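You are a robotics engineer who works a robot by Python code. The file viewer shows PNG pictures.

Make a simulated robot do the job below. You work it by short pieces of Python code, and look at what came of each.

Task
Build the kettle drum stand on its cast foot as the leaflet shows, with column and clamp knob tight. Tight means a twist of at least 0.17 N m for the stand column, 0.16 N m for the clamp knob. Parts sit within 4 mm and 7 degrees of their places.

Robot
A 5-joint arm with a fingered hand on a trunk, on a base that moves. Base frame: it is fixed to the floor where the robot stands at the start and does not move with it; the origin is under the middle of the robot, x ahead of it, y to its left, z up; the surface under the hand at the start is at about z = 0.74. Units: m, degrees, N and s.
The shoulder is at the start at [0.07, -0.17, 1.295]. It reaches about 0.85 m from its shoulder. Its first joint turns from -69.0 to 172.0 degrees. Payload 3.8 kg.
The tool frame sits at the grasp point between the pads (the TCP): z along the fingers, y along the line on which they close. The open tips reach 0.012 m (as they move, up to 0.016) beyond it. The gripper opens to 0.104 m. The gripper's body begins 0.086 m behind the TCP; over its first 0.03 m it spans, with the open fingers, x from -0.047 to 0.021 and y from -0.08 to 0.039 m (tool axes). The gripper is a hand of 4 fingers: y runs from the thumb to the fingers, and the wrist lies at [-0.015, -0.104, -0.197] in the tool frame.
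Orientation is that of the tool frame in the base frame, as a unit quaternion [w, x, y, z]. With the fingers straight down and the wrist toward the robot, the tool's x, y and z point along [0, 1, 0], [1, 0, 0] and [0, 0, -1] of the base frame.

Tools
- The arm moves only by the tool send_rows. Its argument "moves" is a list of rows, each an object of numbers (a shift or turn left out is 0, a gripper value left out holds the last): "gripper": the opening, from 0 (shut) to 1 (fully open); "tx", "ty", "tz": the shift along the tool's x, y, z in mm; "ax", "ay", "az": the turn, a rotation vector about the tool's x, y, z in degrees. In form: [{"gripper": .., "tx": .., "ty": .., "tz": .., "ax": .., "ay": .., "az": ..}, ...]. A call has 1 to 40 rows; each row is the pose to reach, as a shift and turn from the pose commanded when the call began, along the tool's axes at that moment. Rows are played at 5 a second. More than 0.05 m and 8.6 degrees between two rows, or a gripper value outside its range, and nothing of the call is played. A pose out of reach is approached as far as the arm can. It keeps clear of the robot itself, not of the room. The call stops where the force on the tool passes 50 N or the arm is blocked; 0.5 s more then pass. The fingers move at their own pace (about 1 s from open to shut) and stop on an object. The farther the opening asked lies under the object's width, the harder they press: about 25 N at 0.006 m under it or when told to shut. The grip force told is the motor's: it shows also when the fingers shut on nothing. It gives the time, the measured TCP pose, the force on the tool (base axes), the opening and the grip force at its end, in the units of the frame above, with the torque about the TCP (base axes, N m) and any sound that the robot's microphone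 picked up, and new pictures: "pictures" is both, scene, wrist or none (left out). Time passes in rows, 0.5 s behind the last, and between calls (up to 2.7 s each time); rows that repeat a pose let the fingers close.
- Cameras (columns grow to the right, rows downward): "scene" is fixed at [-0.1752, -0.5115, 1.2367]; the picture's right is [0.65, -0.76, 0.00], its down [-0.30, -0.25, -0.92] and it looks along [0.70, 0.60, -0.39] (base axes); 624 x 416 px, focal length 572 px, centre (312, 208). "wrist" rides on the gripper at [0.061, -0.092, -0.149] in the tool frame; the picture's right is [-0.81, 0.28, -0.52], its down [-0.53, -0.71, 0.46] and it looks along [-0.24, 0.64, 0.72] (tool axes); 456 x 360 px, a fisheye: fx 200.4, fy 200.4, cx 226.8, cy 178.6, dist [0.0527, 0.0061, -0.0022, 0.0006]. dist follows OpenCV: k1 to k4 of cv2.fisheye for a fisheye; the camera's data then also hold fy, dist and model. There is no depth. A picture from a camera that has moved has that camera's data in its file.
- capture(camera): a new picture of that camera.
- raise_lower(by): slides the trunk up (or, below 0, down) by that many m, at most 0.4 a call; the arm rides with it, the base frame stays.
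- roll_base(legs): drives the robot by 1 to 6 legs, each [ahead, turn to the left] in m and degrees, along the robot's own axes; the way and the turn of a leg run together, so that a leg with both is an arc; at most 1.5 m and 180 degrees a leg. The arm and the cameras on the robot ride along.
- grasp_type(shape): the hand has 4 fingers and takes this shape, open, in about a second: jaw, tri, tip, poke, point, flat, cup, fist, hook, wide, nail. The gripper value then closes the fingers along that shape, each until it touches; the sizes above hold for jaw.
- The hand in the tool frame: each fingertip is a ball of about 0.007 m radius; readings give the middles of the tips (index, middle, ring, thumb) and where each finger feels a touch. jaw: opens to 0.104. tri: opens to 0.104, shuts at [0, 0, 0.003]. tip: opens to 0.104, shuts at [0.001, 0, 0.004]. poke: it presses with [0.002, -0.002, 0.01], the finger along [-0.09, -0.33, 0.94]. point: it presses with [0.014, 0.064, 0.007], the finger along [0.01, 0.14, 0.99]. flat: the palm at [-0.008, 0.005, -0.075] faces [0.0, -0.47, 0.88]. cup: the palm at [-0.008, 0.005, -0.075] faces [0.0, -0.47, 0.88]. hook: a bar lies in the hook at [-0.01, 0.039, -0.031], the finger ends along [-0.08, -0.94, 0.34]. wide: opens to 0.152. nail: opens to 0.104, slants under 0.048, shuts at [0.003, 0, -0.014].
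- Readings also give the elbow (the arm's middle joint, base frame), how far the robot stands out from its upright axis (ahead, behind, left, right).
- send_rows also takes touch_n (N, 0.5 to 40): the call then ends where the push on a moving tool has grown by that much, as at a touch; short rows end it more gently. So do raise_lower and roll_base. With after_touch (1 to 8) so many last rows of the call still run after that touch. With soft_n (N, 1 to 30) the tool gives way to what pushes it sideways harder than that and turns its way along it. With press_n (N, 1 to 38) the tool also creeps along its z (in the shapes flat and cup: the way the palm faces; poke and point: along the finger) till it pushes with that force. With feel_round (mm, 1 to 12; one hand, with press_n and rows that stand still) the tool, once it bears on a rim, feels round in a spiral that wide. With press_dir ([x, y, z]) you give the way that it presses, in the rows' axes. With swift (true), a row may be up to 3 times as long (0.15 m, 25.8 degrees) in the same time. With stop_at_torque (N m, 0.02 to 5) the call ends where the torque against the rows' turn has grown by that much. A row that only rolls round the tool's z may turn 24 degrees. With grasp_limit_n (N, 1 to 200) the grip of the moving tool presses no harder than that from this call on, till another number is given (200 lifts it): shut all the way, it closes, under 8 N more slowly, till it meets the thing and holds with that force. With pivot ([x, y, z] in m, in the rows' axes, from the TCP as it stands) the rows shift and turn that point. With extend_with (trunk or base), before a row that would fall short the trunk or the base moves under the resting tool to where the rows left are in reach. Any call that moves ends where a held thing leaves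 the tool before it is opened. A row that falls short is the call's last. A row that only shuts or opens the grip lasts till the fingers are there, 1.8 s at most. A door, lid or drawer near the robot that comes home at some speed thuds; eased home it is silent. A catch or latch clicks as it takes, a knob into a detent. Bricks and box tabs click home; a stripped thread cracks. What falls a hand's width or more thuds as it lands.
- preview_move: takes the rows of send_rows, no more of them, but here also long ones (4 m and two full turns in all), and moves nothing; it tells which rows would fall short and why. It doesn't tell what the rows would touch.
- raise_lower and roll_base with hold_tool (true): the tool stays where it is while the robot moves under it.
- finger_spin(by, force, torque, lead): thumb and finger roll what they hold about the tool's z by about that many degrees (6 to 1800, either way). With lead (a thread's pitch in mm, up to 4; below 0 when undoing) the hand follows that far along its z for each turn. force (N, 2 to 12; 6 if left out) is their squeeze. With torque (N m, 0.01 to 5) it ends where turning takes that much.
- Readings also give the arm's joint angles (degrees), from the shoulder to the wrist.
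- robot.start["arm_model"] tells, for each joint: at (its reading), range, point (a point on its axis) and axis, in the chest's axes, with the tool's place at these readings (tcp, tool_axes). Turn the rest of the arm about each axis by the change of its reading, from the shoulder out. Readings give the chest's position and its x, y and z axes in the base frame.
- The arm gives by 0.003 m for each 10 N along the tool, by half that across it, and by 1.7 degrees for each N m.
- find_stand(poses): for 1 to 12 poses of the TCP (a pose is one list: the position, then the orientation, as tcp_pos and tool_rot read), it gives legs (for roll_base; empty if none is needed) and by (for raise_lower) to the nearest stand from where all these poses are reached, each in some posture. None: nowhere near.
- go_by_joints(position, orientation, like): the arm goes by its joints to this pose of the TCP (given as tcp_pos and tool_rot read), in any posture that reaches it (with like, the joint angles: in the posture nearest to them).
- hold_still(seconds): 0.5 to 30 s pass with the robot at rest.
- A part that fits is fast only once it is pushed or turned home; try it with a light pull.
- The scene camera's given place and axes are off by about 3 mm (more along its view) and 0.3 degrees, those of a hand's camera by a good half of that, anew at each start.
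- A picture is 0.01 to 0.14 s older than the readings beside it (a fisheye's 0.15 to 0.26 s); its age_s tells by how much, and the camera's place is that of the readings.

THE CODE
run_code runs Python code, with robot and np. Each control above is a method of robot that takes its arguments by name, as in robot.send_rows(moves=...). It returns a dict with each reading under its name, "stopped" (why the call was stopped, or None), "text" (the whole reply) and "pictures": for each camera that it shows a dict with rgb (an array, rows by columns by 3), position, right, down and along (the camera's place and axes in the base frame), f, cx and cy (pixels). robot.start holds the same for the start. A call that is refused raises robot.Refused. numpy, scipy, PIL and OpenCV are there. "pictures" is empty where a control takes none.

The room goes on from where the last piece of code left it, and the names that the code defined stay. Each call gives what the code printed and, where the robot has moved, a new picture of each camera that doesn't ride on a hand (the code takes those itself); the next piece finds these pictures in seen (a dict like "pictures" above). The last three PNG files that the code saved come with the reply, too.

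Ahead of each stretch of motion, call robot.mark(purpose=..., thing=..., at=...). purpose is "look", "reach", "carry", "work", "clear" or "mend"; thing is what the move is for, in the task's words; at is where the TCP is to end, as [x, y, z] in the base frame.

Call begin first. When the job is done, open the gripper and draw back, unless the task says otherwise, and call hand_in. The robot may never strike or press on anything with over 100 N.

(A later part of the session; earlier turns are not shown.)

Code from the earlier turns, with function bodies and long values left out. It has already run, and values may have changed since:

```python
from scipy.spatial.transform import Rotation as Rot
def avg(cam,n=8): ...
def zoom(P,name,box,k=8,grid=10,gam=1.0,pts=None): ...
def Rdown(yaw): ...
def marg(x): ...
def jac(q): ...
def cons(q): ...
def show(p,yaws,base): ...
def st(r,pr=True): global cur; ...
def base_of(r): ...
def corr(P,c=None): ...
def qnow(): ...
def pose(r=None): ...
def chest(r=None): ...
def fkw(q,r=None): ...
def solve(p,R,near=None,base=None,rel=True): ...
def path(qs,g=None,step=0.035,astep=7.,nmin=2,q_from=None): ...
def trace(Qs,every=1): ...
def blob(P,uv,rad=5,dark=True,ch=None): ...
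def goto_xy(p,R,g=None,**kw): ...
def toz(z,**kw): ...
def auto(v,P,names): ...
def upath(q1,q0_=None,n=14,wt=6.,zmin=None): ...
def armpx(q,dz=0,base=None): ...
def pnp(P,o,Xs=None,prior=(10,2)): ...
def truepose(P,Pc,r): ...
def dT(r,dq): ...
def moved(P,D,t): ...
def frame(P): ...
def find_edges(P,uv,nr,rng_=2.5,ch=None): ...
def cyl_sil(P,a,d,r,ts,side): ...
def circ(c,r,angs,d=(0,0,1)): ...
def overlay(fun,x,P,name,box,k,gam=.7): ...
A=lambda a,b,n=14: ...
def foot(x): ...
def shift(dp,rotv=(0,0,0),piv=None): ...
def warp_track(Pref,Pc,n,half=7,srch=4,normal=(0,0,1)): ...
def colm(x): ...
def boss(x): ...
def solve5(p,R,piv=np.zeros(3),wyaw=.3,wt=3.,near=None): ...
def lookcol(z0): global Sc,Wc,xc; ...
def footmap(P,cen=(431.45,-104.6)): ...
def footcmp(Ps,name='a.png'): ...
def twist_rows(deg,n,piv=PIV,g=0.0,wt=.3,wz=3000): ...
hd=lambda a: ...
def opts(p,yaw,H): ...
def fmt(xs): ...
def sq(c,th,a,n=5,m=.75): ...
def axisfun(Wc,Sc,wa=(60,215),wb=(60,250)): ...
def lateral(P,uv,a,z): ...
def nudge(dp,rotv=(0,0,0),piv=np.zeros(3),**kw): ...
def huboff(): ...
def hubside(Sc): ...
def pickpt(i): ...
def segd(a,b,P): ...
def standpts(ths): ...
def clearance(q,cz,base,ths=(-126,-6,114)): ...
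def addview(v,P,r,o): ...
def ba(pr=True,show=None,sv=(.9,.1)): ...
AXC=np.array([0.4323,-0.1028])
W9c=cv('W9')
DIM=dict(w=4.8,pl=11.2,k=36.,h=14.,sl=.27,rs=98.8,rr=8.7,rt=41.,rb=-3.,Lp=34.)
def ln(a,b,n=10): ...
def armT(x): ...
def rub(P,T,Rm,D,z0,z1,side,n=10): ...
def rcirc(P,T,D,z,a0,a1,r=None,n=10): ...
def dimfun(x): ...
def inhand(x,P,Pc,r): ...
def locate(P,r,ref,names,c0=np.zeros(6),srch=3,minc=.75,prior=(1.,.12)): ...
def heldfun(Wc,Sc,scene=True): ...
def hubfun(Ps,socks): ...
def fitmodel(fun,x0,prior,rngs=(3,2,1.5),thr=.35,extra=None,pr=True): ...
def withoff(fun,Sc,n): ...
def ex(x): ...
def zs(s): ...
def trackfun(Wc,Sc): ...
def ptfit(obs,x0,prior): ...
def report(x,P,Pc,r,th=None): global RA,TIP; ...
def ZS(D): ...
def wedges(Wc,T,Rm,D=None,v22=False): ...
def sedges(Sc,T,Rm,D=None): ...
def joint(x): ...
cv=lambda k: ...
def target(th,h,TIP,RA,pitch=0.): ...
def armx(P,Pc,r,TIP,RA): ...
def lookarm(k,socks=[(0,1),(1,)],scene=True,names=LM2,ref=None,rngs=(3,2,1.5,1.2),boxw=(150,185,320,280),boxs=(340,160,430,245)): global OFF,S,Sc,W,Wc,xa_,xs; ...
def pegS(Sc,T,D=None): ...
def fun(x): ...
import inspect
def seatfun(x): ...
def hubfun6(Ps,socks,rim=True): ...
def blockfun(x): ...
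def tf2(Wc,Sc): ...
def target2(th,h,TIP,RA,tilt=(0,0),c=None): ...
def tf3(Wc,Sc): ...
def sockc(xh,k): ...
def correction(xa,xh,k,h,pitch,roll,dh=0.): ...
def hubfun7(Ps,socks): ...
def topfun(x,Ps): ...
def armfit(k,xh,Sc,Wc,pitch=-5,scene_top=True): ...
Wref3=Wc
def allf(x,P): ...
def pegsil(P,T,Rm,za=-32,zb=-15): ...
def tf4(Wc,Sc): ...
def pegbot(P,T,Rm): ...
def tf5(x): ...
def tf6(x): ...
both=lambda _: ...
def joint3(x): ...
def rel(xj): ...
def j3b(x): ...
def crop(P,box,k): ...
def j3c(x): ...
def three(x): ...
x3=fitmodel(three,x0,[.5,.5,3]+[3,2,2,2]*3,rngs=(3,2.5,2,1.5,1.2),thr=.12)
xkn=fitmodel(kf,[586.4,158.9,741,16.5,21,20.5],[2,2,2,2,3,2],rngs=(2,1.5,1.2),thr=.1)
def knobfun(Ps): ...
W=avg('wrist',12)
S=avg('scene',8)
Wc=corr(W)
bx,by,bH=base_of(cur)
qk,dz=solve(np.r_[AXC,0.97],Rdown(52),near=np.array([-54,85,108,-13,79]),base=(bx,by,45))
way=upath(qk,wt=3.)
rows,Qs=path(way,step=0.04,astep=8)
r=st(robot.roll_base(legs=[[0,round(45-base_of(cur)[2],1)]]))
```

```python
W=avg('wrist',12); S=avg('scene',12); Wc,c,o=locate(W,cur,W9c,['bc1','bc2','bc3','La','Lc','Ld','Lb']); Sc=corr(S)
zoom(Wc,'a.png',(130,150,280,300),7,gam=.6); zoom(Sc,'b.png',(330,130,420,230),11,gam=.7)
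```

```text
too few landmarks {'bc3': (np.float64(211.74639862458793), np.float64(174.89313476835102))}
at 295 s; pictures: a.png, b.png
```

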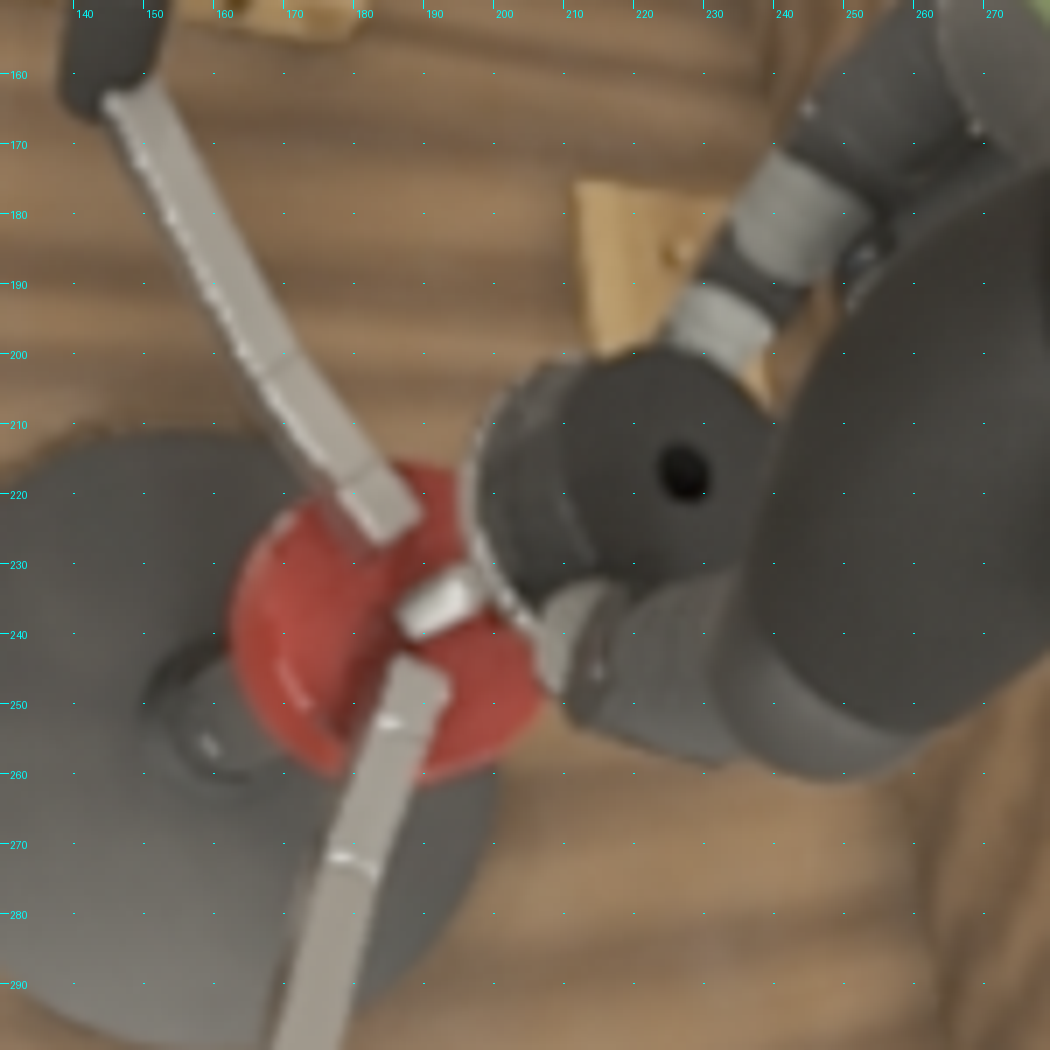

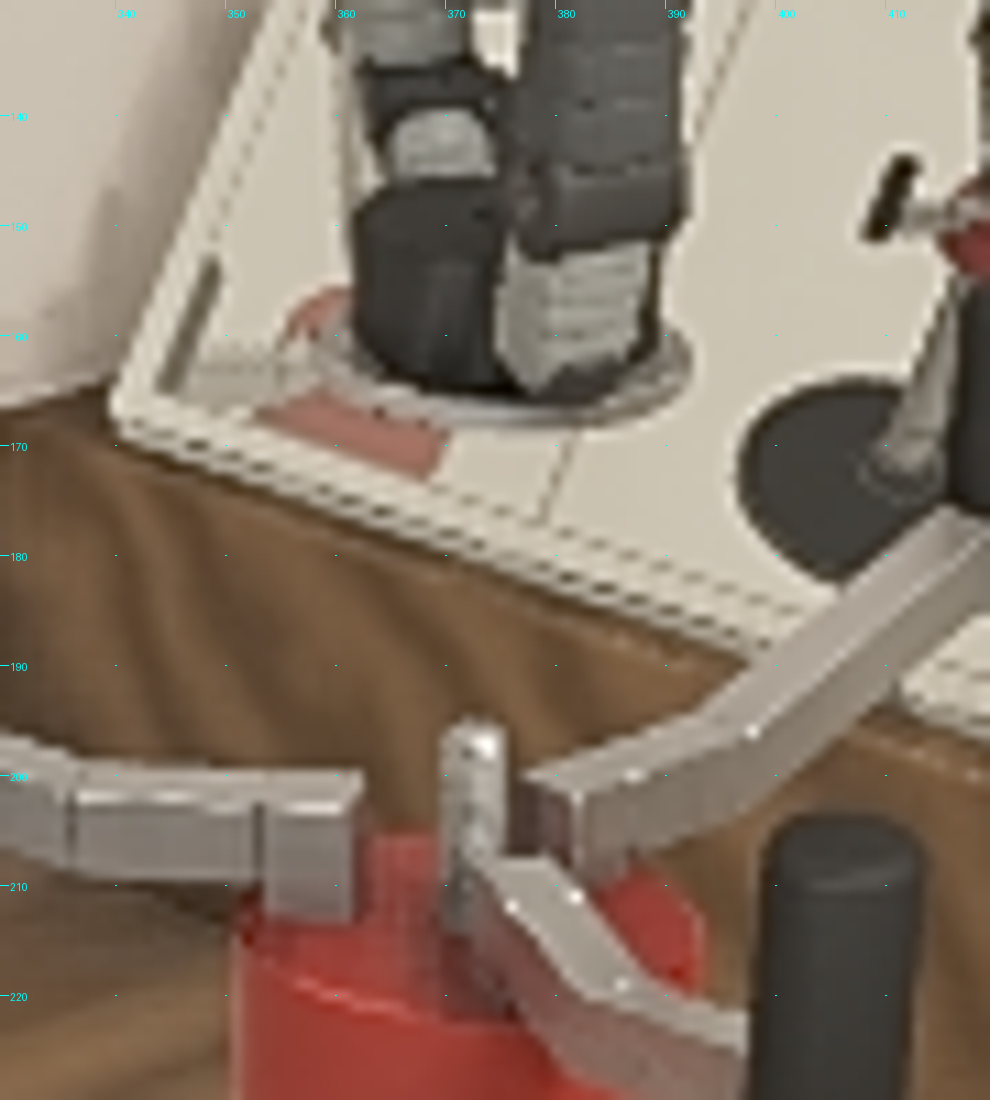

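```python
def kedges(P,x,dim):
    c=np.array(x[:3])/1000; up=Rot.from_rotvec(np.radians([x[3],x[4],0])).apply([0,0,1.]); rb,H,rf,tf,rh=np.array(dim)/1000
    v=np.degrees(np.arctan2(*(P['position']-c)[[1,0]]))
    if P.get('model')=='fisheye':
        return [(P,circ(c+up*H,rh,np.linspace(0,330,12),up)),(P,circ(c+up*H,rb-.0006,np.linspace(v-125,v-205,9),up)),(P,circ(c,rf,np.linspace(v-75,v+20,12),up))]
    return [(P,cyl_sil(P,c,up,rb,np.linspace(H*.35,H*.85,6),s)) for s in (SL,)]+[(P,cyl_sil(P,c,up,rb,np.linspace(H*.3,H*.7,5),-SL)),(P,circ(c,rf,np.linspace(v-60,v+80,14),up)),(P,circ(c+up*tf,rb,np.linspace(v-75,v-10,7),up)),(P,circ(c+up*H,rb-.0006,np.linspace(v-95,v-150,5),up))]
SL=-1
def rodedges(P,xy,z0,z1,r=0.004): return [(P,cyl_sil(P,np.r_[np.array(xy)/1000,0],[0,0,1],r,np.linspace(z0,z1,6),s)) for s in (1,-1)]
def armfull(xa,P,top=True):
    T,Rm=armT(xa); D=DIM;b=D['w'];zs=ZS(D);h=D['h']; s=np.sign((Rm.T@(P['position']-T([30,0,0])))[1])
    o=topfun(xa,[P])+[(P,T(ln([42,-s*b,zs(42)],[75,-s*b,zs(75)])))]
    if P.get('model')!='fisheye': o+=[(P,T(ln([44,s*b,zs(44)-h],[75,s*b,zs(75)-h]))),rub(P,T,Rm,D,24,42,1),rub(P,T,Rm,D,24,42,-1)]+sedges(P,T,Rm)[2:]
    return o
def arm_of(x,k):
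    th,z,pit,rol,hdg=x[2]+120*(k-1),*x[3+4*k:7+4*k]; return np.r_[np.r_[x[:2],0]+hd(th)*(13.3-0.3*pit)+[0,0,z],th+hdg,pit,rol]
def jk(x):
    kn,off,dim,rod,a1,a3=x[:5],x[5:8],x[8:13],x[13:15],x[15:21],x[21:27]
    sh=lambda v:np.r_[v[:3]+off,v[3:]]
    o=kedges(Wc,sh(kn),dim)+kedges(Sc,kn,dim)+rodedges(Sc,rod,.930,.938)
    o+=[(Wc,cyl_sil(Wc,np.r_[rod+off[:2],off[2]]/1000,[0,0,1],.004,np.linspace(.919,.932,6),s)) for s in (1,-1)]
    return o+armfull(sh(a1),Wc)+armfull(a1,Sc)+armfull(sh(a3),Wc)+armfull(a3,Sc)
p,R=pose()
x0=np.r_[p*1000+R@[0.5,-1.5,15],0,0, -1,-1,0, 17.7,20,22.5,2.5,4, AXC*1000, arm_of(x3,0),arm_of(x3,2)]
pri=[2,2,2,3,3, 2,2,2, 1,2,2,1,.5, 1,1]+[1.5,1.5,1,2,1,3]*2
xq=fitmodel(jk,x0,pri,rngs=(3,2.5,2,1.5,1.2),thr=.12); print('knob - rod',(xq[:2]-xq[13:15]).round(1),'bottom z',xq[2].round(1))
overlay(jk,xq,Wc,'a.png',(130,150,280,300),7,gam=.6); overlay(jk,xq,Sc,'b.png',(330,130,420,230),11)
```

```text
fit [ 434.31 -102.92  988.88    2.06    1.82    0.27   -1.3    -3.28   18.79   19.8    21.02    2.48    3.92  432.13 -103.45  426.07 -113.47  930.33 -125.35   -3.07   -0.56  426.92  -89.88  932.18
  114.05   -3.23   -4.99] sd [0.77 0.5  0.39 0.73 0.92 0.67 0.38 1.14 0.14 0.46 0.38 0.35 0.12 0.69 0.44 0.6  0.41 0.37 0.23 0.16 0.58 0.58 0.46 0.35 0.33 0.23 0.89] res [(12, -0.0), (8, 0.1), (12, -0.1), (6, 0.1), (5, 0.0), (14, 0.0), (7, -0.1), (5, -0.2), (6, -0.0), (6, -0.1), (6, -0.4), (6, 0.8), (10, -0.1), (10, 0.1), (5, -0.1), (10, 0.0), (10, 0.0), (10, -0.1), (4, 0.1), (8, 0.1), (10, -0.1), (10, 0.1), (10, -0.2), (10, 0.0), (10, -0.3), (10, 0.2), (5, 0.1), (10, -0.1), (10, -0.2), (10, 0.1), (5, 0.3), (10, -0.2), (9, 0.4), (10, 0.1), (10, 0.1), (10, 0.1)]
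knob - rod [2.2 0.5] bottom z 988.9
at 295 s; pictures: a.png, b.png
```

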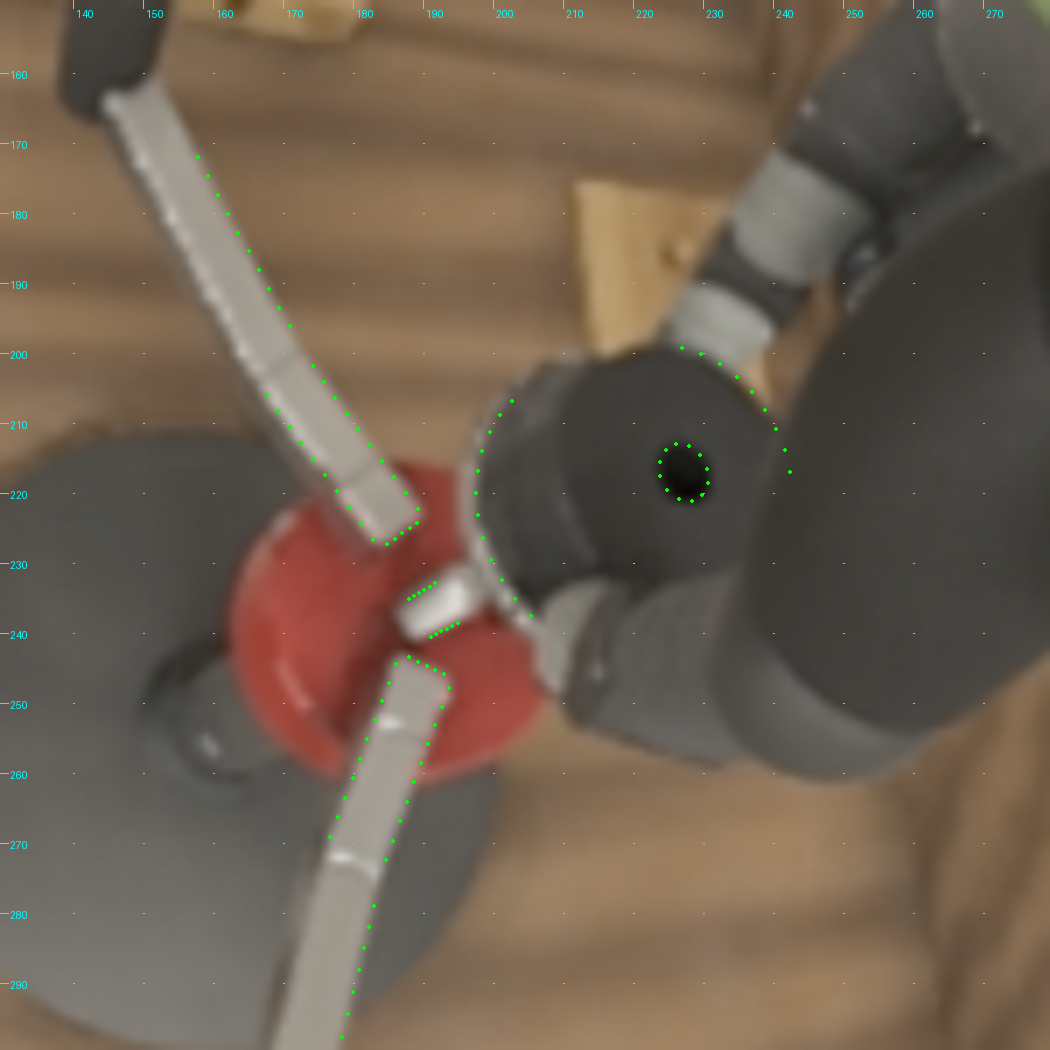

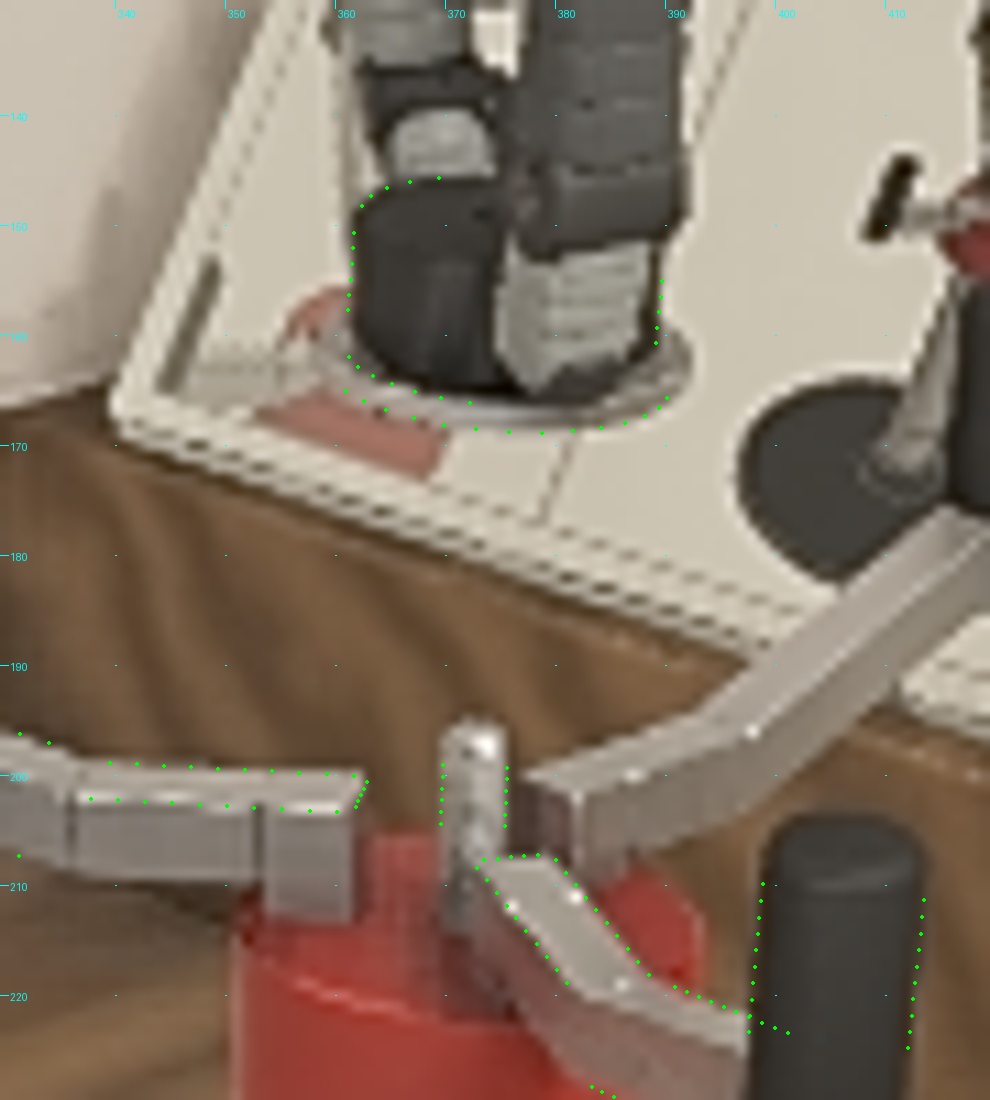

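```python
def kedges(P,x,dim):
    c=np.array(x[:3])/1000; up=Rot.from_rotvec(np.radians([x[3],x[4],0])).apply([0,0,1.]); rb,H,rf,tf,rh=np.array(dim)/1000
    v=np.degrees(np.arctan2(*(P['position']-c)[[1,0]]))
    if P.get('model')=='fisheye':
        return [(P,circ(c+up*H,rh,np.linspace(0,330,12),up)),(P,circ(c+up*H,rb-.0006,np.linspace(v-115,v-175,8),up)),(P,circ(c+up*tf*.5,rf,np.linspace(v-85,v-10,10),up))]
    return [(P,cyl_sil(P,c,up,rb,np.linspace(H*.35,H*.85,6),s)) for s in (SL,)]+[(P,cyl_sil(P,c,up,rb,np.linspace(H*.3,H*.7,5),-SL)),(P,circ(c,rf,np.linspace(v-45,v+85,14),up)),(P,circ(c+up*tf,rb,np.linspace(v-75,v-10,7),up)),(P,circ(c+up*H,rb-.0006,np.linspace(v-95,v-150,5),up))]
x0=xq.copy(); x0[3:5]=0; x0[10]=23; x0[0]+=0.5
pri=[2,2,2,.7,.7, 2,2,2, 1,2,.7,1,.5, 1,1]+[1.5,1.5,1,2,1,3]*2
xq=fitmodel(jk,x0,pri,rngs=(1.2,1.2,1.0),thr=.12); print('knob - rod',(xq[:2]-xq[13:15]).round(1),'bottom z',xq[2].round(1))
overlay(jk,xq,Wc,'a.png',(170,180,260,270),11,gam=.6)
p,R=pose(); print('knob bottom in tool',R.T@(xq[:3]+xq[5:8]-p*1000))
```

```text
fit [ 434.96 -103.05  989.28    0.85    0.73   -0.01   -1.63   -3.58   18.85   19.64   22.08    2.25    3.91  432.3  -103.27  426.57 -113.1   930.07 -125.3    -3.1    -0.52  427.46  -89.41  931.88
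  114.09   -3.18   -5.1 ] sd [0.67 0.47 0.34 0.6  0.66 0.62 0.36 1.01 0.13 0.39 0.25 0.31 0.11 0.67 0.43 0.55 0.38 0.34 0.23 0.16 0.58 0.54 0.43 0.33 0.33 0.23 0.89] res [(12, 0.0), (8, 0.0), (8, -0.1), (6, 0.0), (5, -0.2), (14, 0.1), (7, -0.1), (5, -0.1), (6, 0.0), (6, -0.1), (6, -0.5), (6, 0.7), (10, -0.1), (10, 0.1), (5, -0.1), (10, 0.0), (10, 0.0), (10, -0.1), (4, 0.2), (7, 0.1), (10, -0.1), (10, 0.2), (10, -0.2), (10, 0.1), (10, -0.3), (10, 0.2), (5, 0.1), (10, -0.1), (10, -0.2), (10, 0.1), (5, 0.2), (10, -0.2), (9, 0.4), (10, 0.1), (10, 0.1), (10, 0.1)]
knob - rod [2.7 0.2] bottom z 989.3
knob bottom in tool [-2.56221825  2.22107906 19.67319419]
at 295 s; pictures: a.png
```

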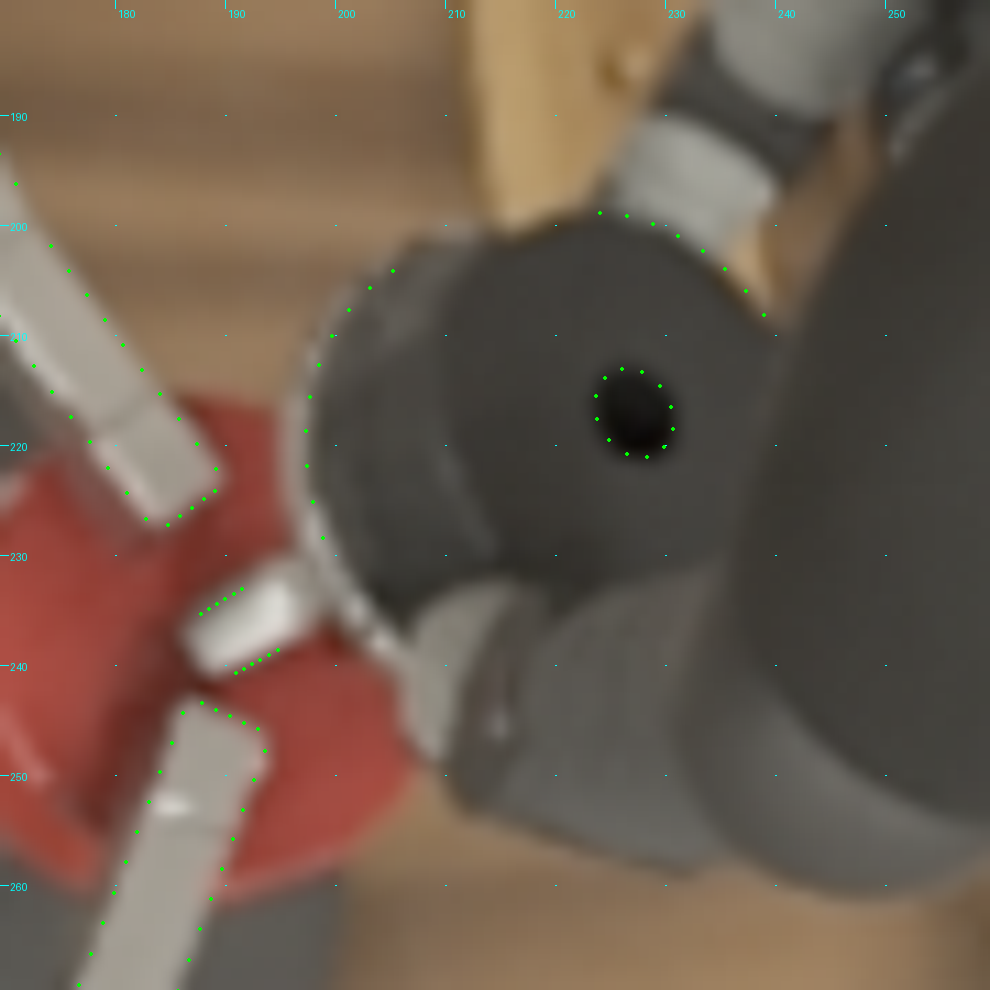

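```python
Wh,Sh_,xqh=Wc,Sc,xq.copy()
r=st(robot.raise_lower(by=-0.042))
```

```text
t 295.9 stop None | tcp [0.431, -0.1037, 0.9651] yaw 51.8 zaxis [-0.008 -0.004 -1.   ] | F [0.6, 0.0, -0.6] T [-0.04, -0.01, 0.01] | w 0.0317 11.3 | q [-54.0, 85.6, 0.0, 108.3, 0.0, -14.1, 80.1] chest [-0.1017, -0.0427, 1.4235]
    {'touch': [[-0.0004, 0.0174, 0.0043], None, None, [0.0012, -0.0191, 0.003]]}
at 296 s; pictures: scene
```

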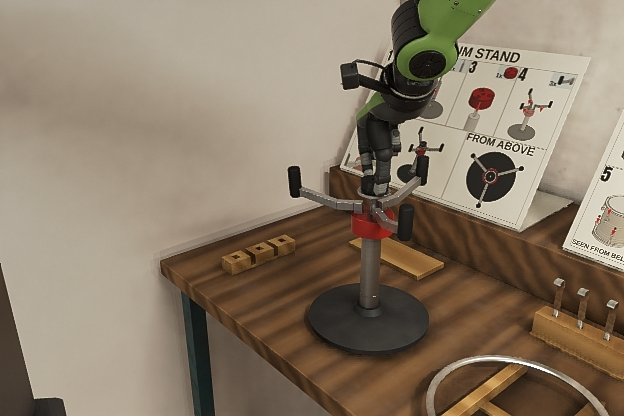

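```python
W=avg('wrist',14); S=avg('scene',14); Wc=corr(W); Sc=corr(S)
def kedges(P,x,dim):
    c=np.array(x[:3])/1000; up=Rot.from_rotvec(np.radians([x[3],x[4],0])).apply([0,0,1.]); rb,H,rf,tf,rh=np.array(dim)/1000
    v=np.degrees(np.arctan2(*(P['position']-c)[[1,0]]))
    if P.get('model')=='fisheye':
        return [(P,circ(c+up*H,rh,np.linspace(0,330,12),up)),(P,circ(c+up*H,rb-.0006,np.linspace(v-115,v-175,8),up)),(P,circ(c+up*tf,rf,np.linspace(v-60,v-5,10),up))]
    return [(P,cyl_sil(P,c,up,rb,np.linspace(H*.35,H*.85,6),s)) for s in (SL,)]+[(P,cyl_sil(P,c,up,rb,np.linspace(H*.3,H*.7,5),-SL)),(P,circ(c,rf,np.linspace(v-75,v+85,14),up)),(P,circ(c+up*tf,rb,np.linspace(v-75,v-10,7),up)),(P,circ(c+up*H,rb-.0006,np.linspace(v-95,v-150,5),up))]
def jk2(x):
    kn,off,dim,rod,a1,a3=x[:5],x[5:8],x[8:13],x[13:15],x[15:21],x[21:27]
    sh=lambda v:np.r_[v[:3]+off,v[3:]]
    o=kedges(Wc,sh(kn),dim)+kedges(Sc,kn,dim)+rodedges(Sc,rod,.929,.935)
    def wa(xa,s0):
        T,Rm=armT(xa); D=DIM;b=D['w'];zs=ZS(D); s=np.sign((Rm.T@(Wc['position']-T([30,0,0])))[1])
        return [(Wc,T(ln([s0,b,0],[34,b,0]))),(Wc,T(ln([s0,-b,0],[34,-b,0]))),(Wc,T(ln([42,-s*b,zs(42)],[75,-s*b,zs(75)]))),rub(Wc,T,Rm,D,24,42,1),rub(Wc,T,Rm,D,24,42,-1)]
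    return o+wa(sh(a1),24)[:3]+armfull(a1,Sc)+wa(sh(a3),16)+armfull(a3,Sc)
x0=xqh.copy(); x0[2]-=42.5; x0[5:8]=[0,-1,-1]; x0[8:11]=[18.3,19.6,23]
overlay(jk2,x0,Wc,'a.png',(130,110,280,330),5,gam=.6); overlay(jk2,x0,Sc,'b.png',(330,150,420,230),12)
```

```text
at 296 s; pictures: a.png, b.png
```

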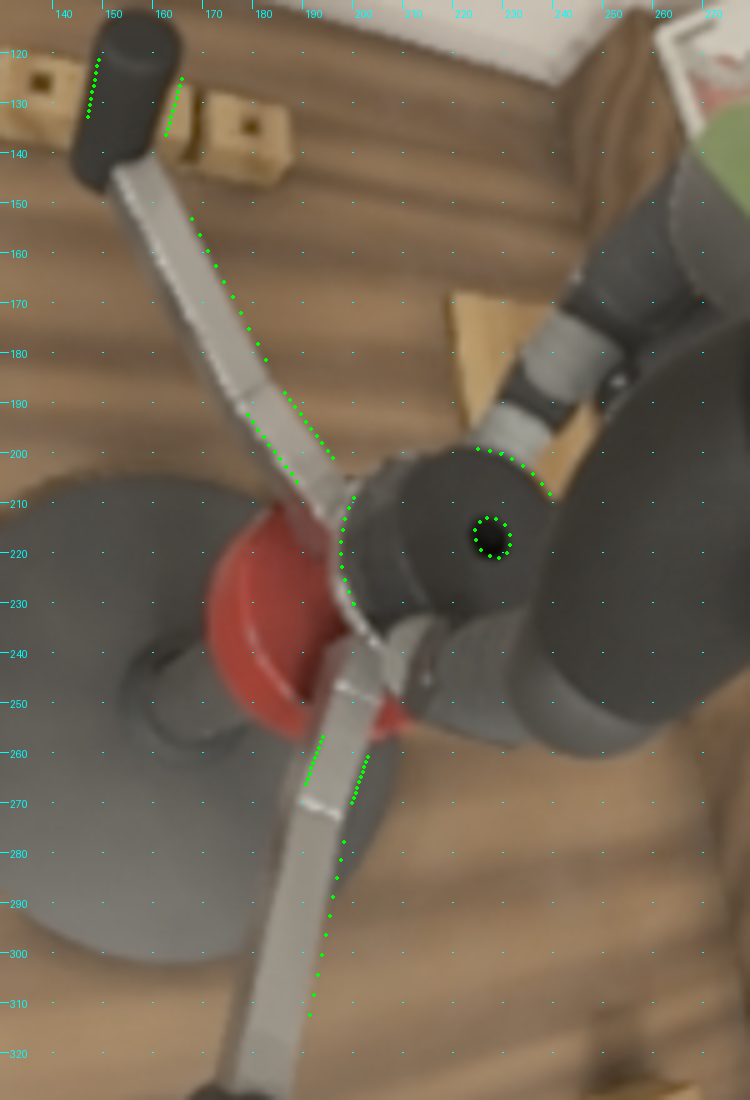

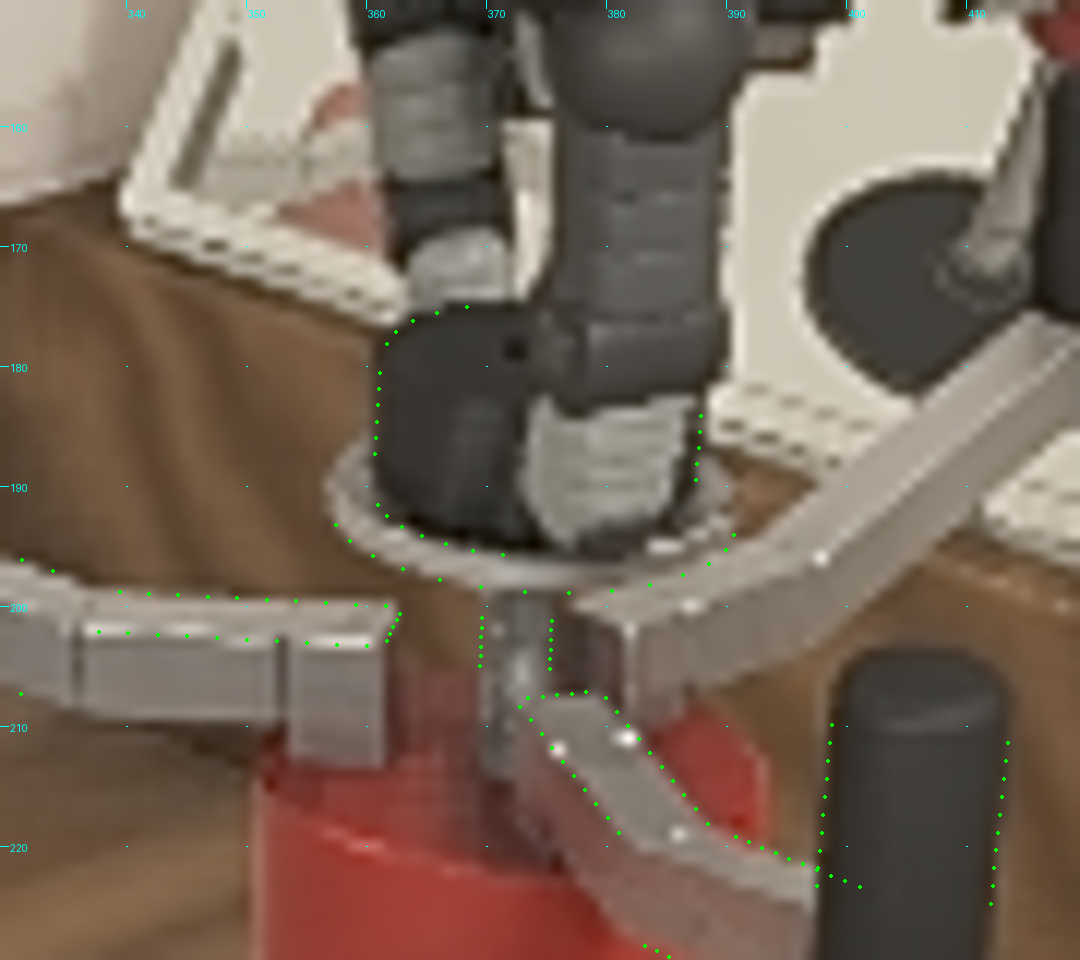

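```python
W3=Wref3
def rimpts(P,c,r,z,excl):
    a=np.array(excl,float); return (P,circ(np.r_[c[:2]/1000,z/1000+c[2]/1000],r/1000,a))
def bundle(x):
    rod=x[:2]; fr,fz=x[2:4]; oh=x[4:7]; oc=x[7:10]; o3=x[10:13]; kn=x[13:18]; dim=x[18:23]; a1=x[23:29]; a3=x[29:35]
    o=[]
    for P,of,angs in ((W3,o3,[np.linspace(120,215,14),np.linspace(245,320,12)]),(Wh,oh,[np.linspace(135,225,14),np.linspace(255,290,6)]),(Wc,oc,[np.linspace(135,225,14),np.linspace(255,280,5)])):
        o+=[rimpts(P,np.r_[rod,0]+of,fr,fz,a) for a in angs]
    o+=[(W3,cyl_sil(W3,np.r_[rod+o3[:2],o3[2]]/1000,[0,0,1],.004,np.linspace(.921,.938,8),s)) for s in (1,-1)]
    o+=[(Wh,cyl_sil(Wh,np.r_[rod+oh[:2],oh[2]]/1000,[0,0,1],.004,np.linspace(.919,.932,6),s)) for s in (1,-1)]
    o+=rodedges(Sh_,rod,.930,.938)
    sh=lambda v,of:np.r_[v[:3]+of,v[3:]]
    o+=armfull(sh(a1,oh),Wh)+armfull(sh(a3,oh),Wh)
    return o+[e for i,e in enumerate(jk2(np.r_[kn,oc,dim,rod,a1,a3])) if i not in (8,9)]
x0=np.r_[AXC*1000,88,748, 0,-1,-1, 0,-1,-1, 0,0,0, 434.5,-103,946.8,0,0, 18.3,19.6,23,2.3,3.9, xqh[15:27]]
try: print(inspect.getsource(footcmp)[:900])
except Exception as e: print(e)
overlay(bundle,x0,W3,'a.png',(50,170,200,310),7,gam=.6); overlay(bundle,x0,Wh,'b.png',(90,180,240,320),7,gam=.6)
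```

```text
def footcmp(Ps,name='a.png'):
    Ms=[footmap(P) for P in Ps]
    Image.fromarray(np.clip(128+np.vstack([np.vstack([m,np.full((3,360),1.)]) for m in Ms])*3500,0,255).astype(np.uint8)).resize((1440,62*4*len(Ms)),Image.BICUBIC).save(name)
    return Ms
at 296 s; pictures: a.png, b.png
```

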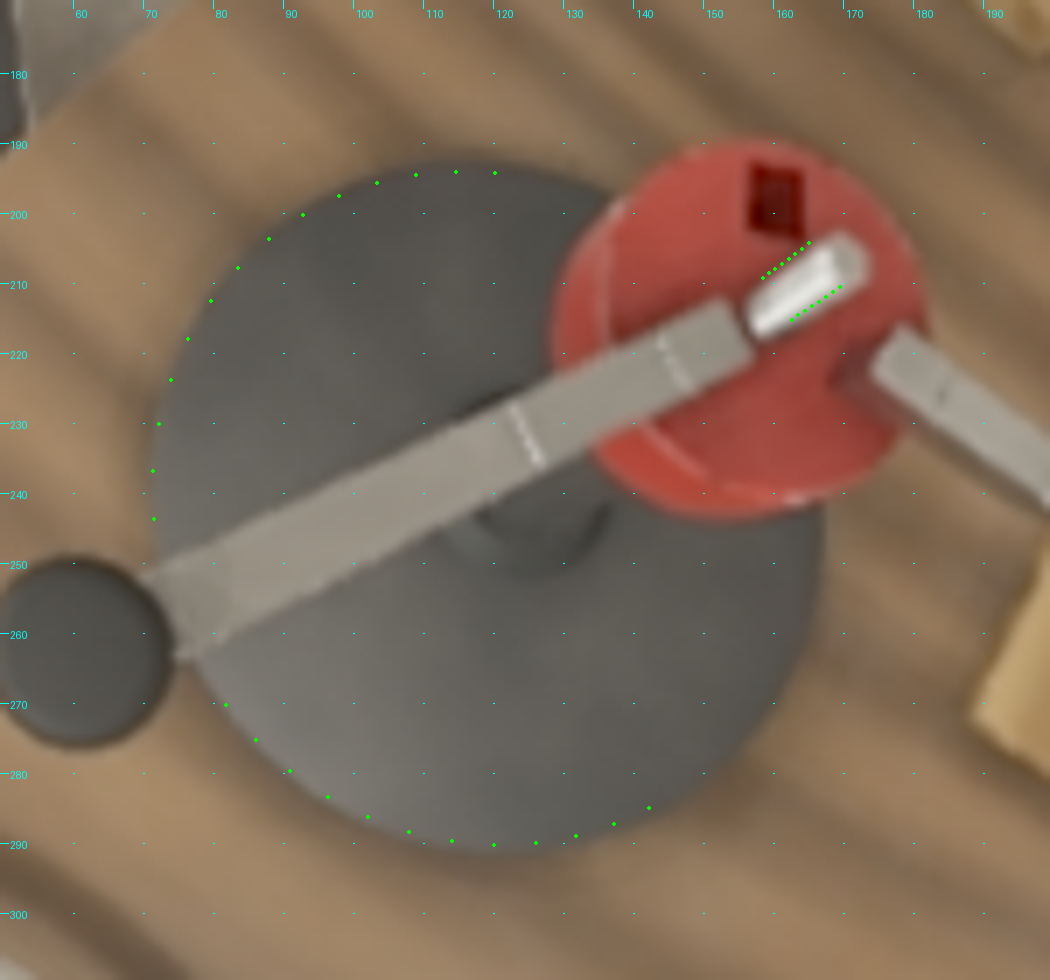

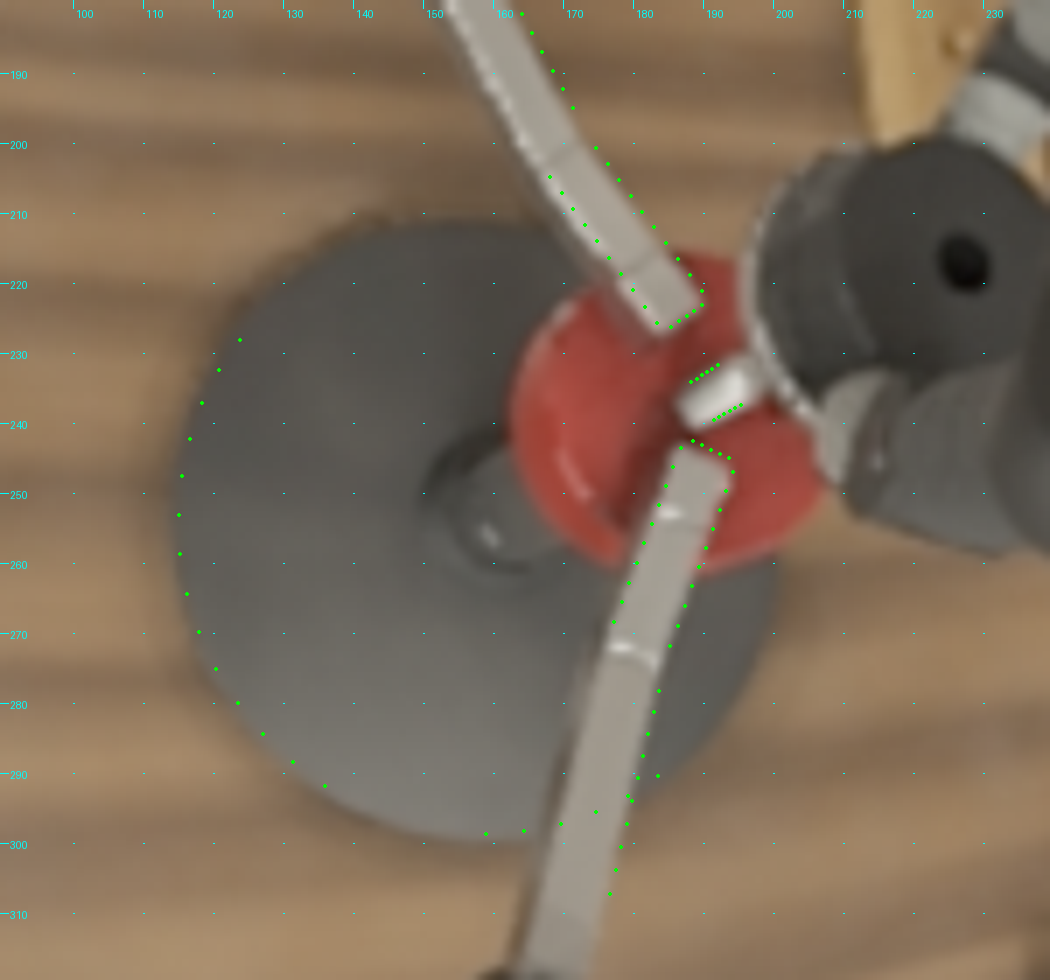

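```python
def bundle(x):
    rod=x[:2]; fr,fz=x[2:4]; oh=x[4:7]; oc=x[7:10]; o3=x[10:13]; kn=x[13:18]; dim=x[18:23]; a1=x[23:29]; a3=x[29:35]; fc=x[35:37]
    o=[]
    for P,of,angs in ((W3,o3,[np.linspace(110,215,14),np.linspace(245,350,14)]),(Wh,oh,[np.linspace(90,250,20),np.linspace(290,320,6)]),(Wc,oc,[np.linspace(90,250,20),np.linspace(285,310,5)])):
        o+=[rimpts(P,np.r_[fc,0]+of,fr,fz,a)+((1,0,-1),) for a in angs]
    o+=[(W3,cyl_sil(W3,np.r_[rod+o3[:2],o3[2]]/1000,[0,0,1],.004,np.linspace(.921,.938,8),s),(0,1,0)) for s in (1,-1)]
    o+=[(Wh,cyl_sil(Wh,np.r_[rod+oh[:2],oh[2]]/1000,[0,0,1],.004,np.linspace(.919,.932,6),s),(0,1,0)) for s in (1,-1)]
    o+=rodedges(Sh_,rod,.930,.938)
    sh=lambda v,of:np.r_[v[:3]+of,v[3:]]
    o+=armfull(sh(a1,oh),Wh)+armfull(sh(a3,oh),Wh)
    return o+[e for i,e in enumerate(jk2(np.r_[kn,oc,dim,rod,a1,a3])) if i not in (8,9)]
x0=np.r_[433,-103,90,748, 0,-1.5,-2.5, 0,-1,-2, 0,0,0, 434.5,-103,946.8,0,0, 18.3,19.6,23,2.3,3.9, xqh[15:27], 432.5,-103]
pri=[2,2,2,3, 2,2,2, 2,2,2, .5,.5,.5, 2,2,2,.7,.7, .5,1,1,.7,.3]+[1.5,1.5,1,2,1,3]*2+[2,2]
xb=fitmodel(bundle,x0,pri,rngs=(2.5,2,1.5,1.2),thr=.1)
print('rod',xb[:2],'foot',xb[35:37],'knob',xb[13:16],'knob - rod',(xb[13:15]-xb[:2]).round(1))
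for a in (xb[23:29],xb[29:35]): print('hub centre from arm',a[:2]-14.2*hd(a[3])[:2])
overlay(bundle,xb,Wc,'a.png',(110,180,260,320),7,gam=.6); overlay(bundle,xb,Sc,'b.png',(345,165,405,220),18)
```

```text
fit [ 433.17 -102.78   91.04  747.58   -1.06   -2.05   -0.72   -2.05   -1.51    1.14   -0.06   -0.41   -0.55  433.9  -103.03  946.85    0.6     0.3    18.2    20.54   21.33    2.72    3.82  426.37
 -113.03  930.36 -125.57   -3.2    -1.58  427.27  -89.51  931.97  114.22   -3.17   -4.57  433.88 -100.9 ] sd [0.52 0.35 0.42 1.7  0.4  0.27 0.74 0.37 0.28 0.5  0.36 0.4  0.59 0.56 0.43 0.32 0.66 0.61 0.18 0.43 0.27 0.29 0.11 0.46 0.31 0.32 0.21 0.16 0.55 0.43 0.35 0.3  0.25 0.21 0.63 0.52 0.35] res [(14, -0.1), (14, -0.1), (20, 0.1), (6, -0.1), (20, 0.1), (3, 0.0), (8, -0.5), (8, 0.2), (6, -0.3), (6, 0.7), (6, -0.0), (6, -0.1), (10, -0.0), (10, 0.1), (5, -0.1), (10, 0.0), (10, -0.2), (10, 0.2), (5, 0.1), (10, -0.1), (12, 0.0), (8, -0.1), (10, -0.0), (6, 0.0), (2, -0.8), (12, 0.1), (7, -0.1), (5, -0.1), (10, 0.2), (10, -0.2), (10, 0.1), (10, -0.1), (10, -0.1), (5, 0.3), (9, 0.1), (10, -0.1), (10, 0.2), (10, -0.2), (10, 0.0), (10, -0.1), (10, 0.1), (10, -0.1), (10, -0.2), (10, 0.1), (10, -0.3), (10, 0.1), (5, 0.2), (10, -0.2), (9, 0.4), (10, 0.1), (10, 0.1), (10, 0.2)]
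rod [ 433.16716471 -102.78203504] foot [ 433.88207154 -100.89904519] knob [ 433.89883883 -103.02524294  946.85488921] knob - rod [ 0.7 -0.2]
hub centre from arm [ 434.63360847 -101.47768353]
hub centre from arm [ 433.09953451 -102.46408127]
at 296 s; pictures: a.png, b.png
```

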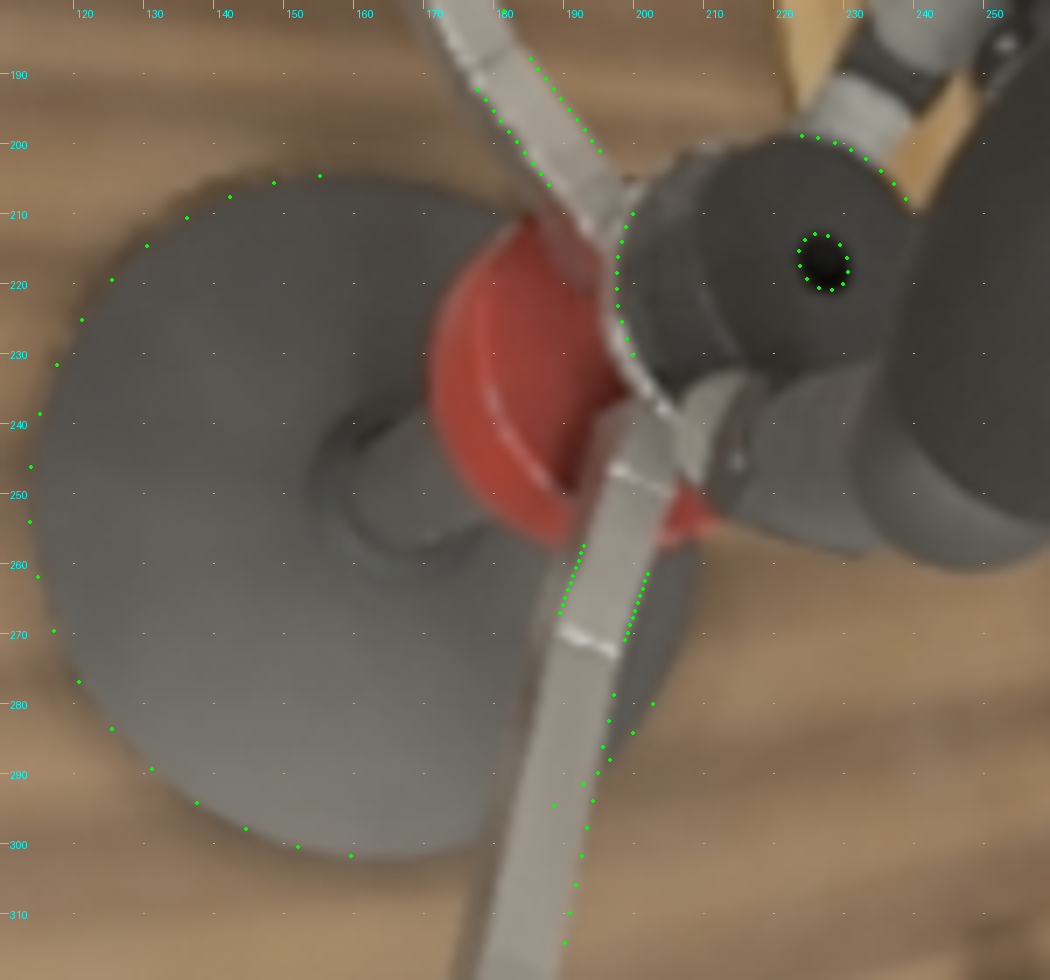

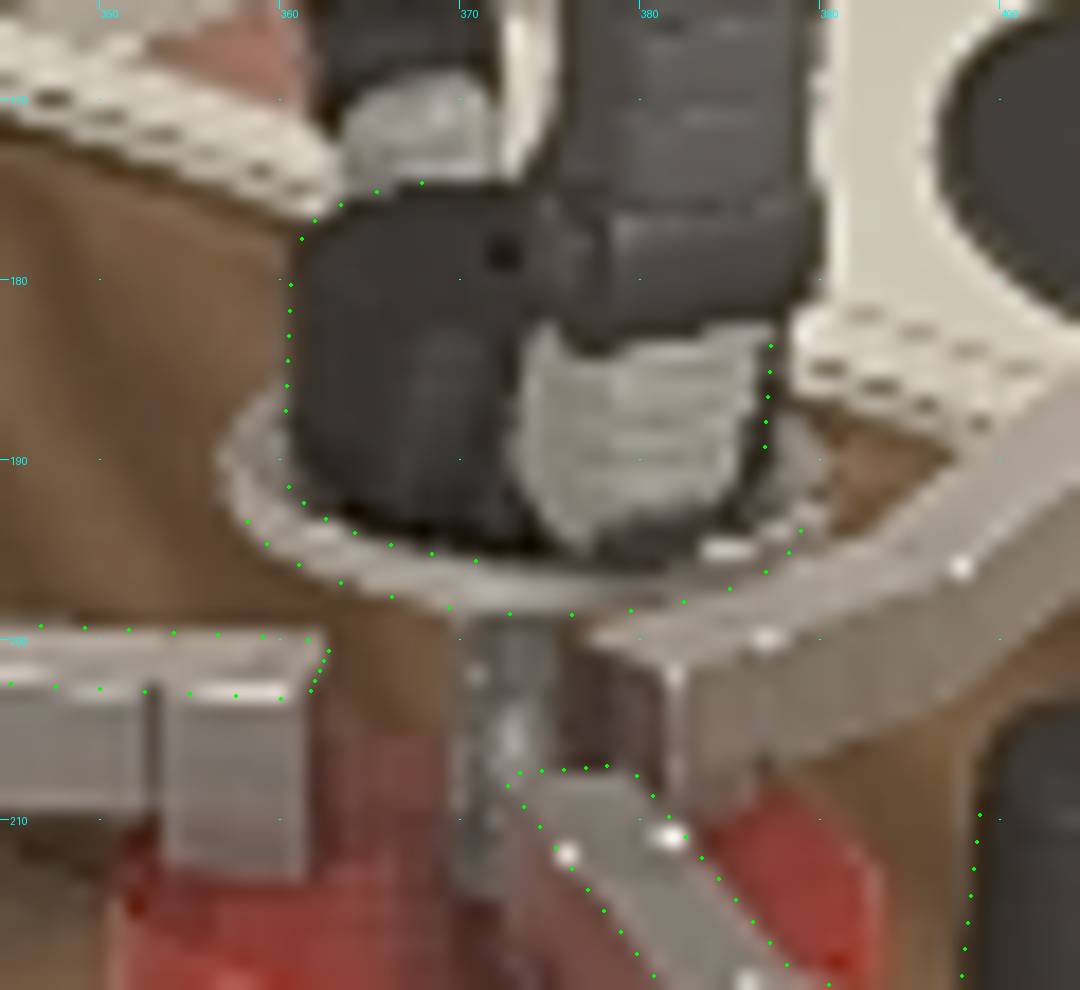

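```python
z0=cur['chest position'][2]
r=st(robot.raise_lower(by=-0.014,touch_n=2.5)); print(z0-cur['chest position'][2])
```

```text
t 297.2 stop the force on the tool changed by as much as was asked; the commanded pose is now the measured one | tcp [0.4319, -0.1052, 0.9563] yaw 51.8 zaxis [-0.007 -0.002 -1.   ] | F [-0.2, 0.5, 1.1] T [0.02, 0.02, -0.01] | w 0.0304 11.3 | q [-54.0, 85.6, 0.0, 108.2, 0.0, -14.1, 80.1] chest [-0.1005, -0.0433, 1.4166]
    {'touch': [[0.0002, 0.018, 0.0039], None, None, [0.0014, -0.0179, 0.0024]]}
0.006899999999999906
at 297 s; pictures: scene
```

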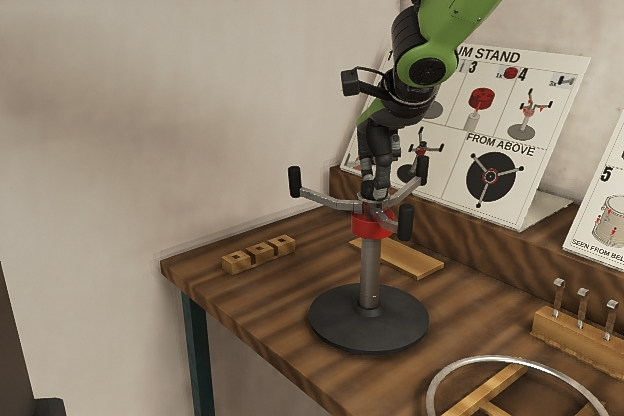

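```python
W=avg('wrist',14); S=avg('scene',14); Wc=corr(W); Sc=corr(S)
KD=xb[18:23].copy()
def knobz(z0,name='b.png',tilt=2.):
    global S,Sc
    f=lambda x:kedges(Sc,x,KD)
    x=fitmodel(f,np.r_[xb[:2],z0,0,0],[.5,.5,4,tilt,tilt],rngs=(3,2,1.5,1.2),thr=.1); overlay(f,x,Sc,name,(345,165,405,225),17); return x
xk_=knobz(946.85-(z0-cur['chest position'][2])*1000)
zoom(Wc,'a.png',(160,170,270,280),9,gam=.6)
```

```text
fit [ 433.89 -103.54  940.85   -4.82    0.86] sd [0.69 0.53 0.43 1.11 1.09] res [(6, 0.3), (5, -0.3), (13, -0.0), (7, -0.0), (5, 0.1)]
at 297 s; pictures: b.png, a.png
```

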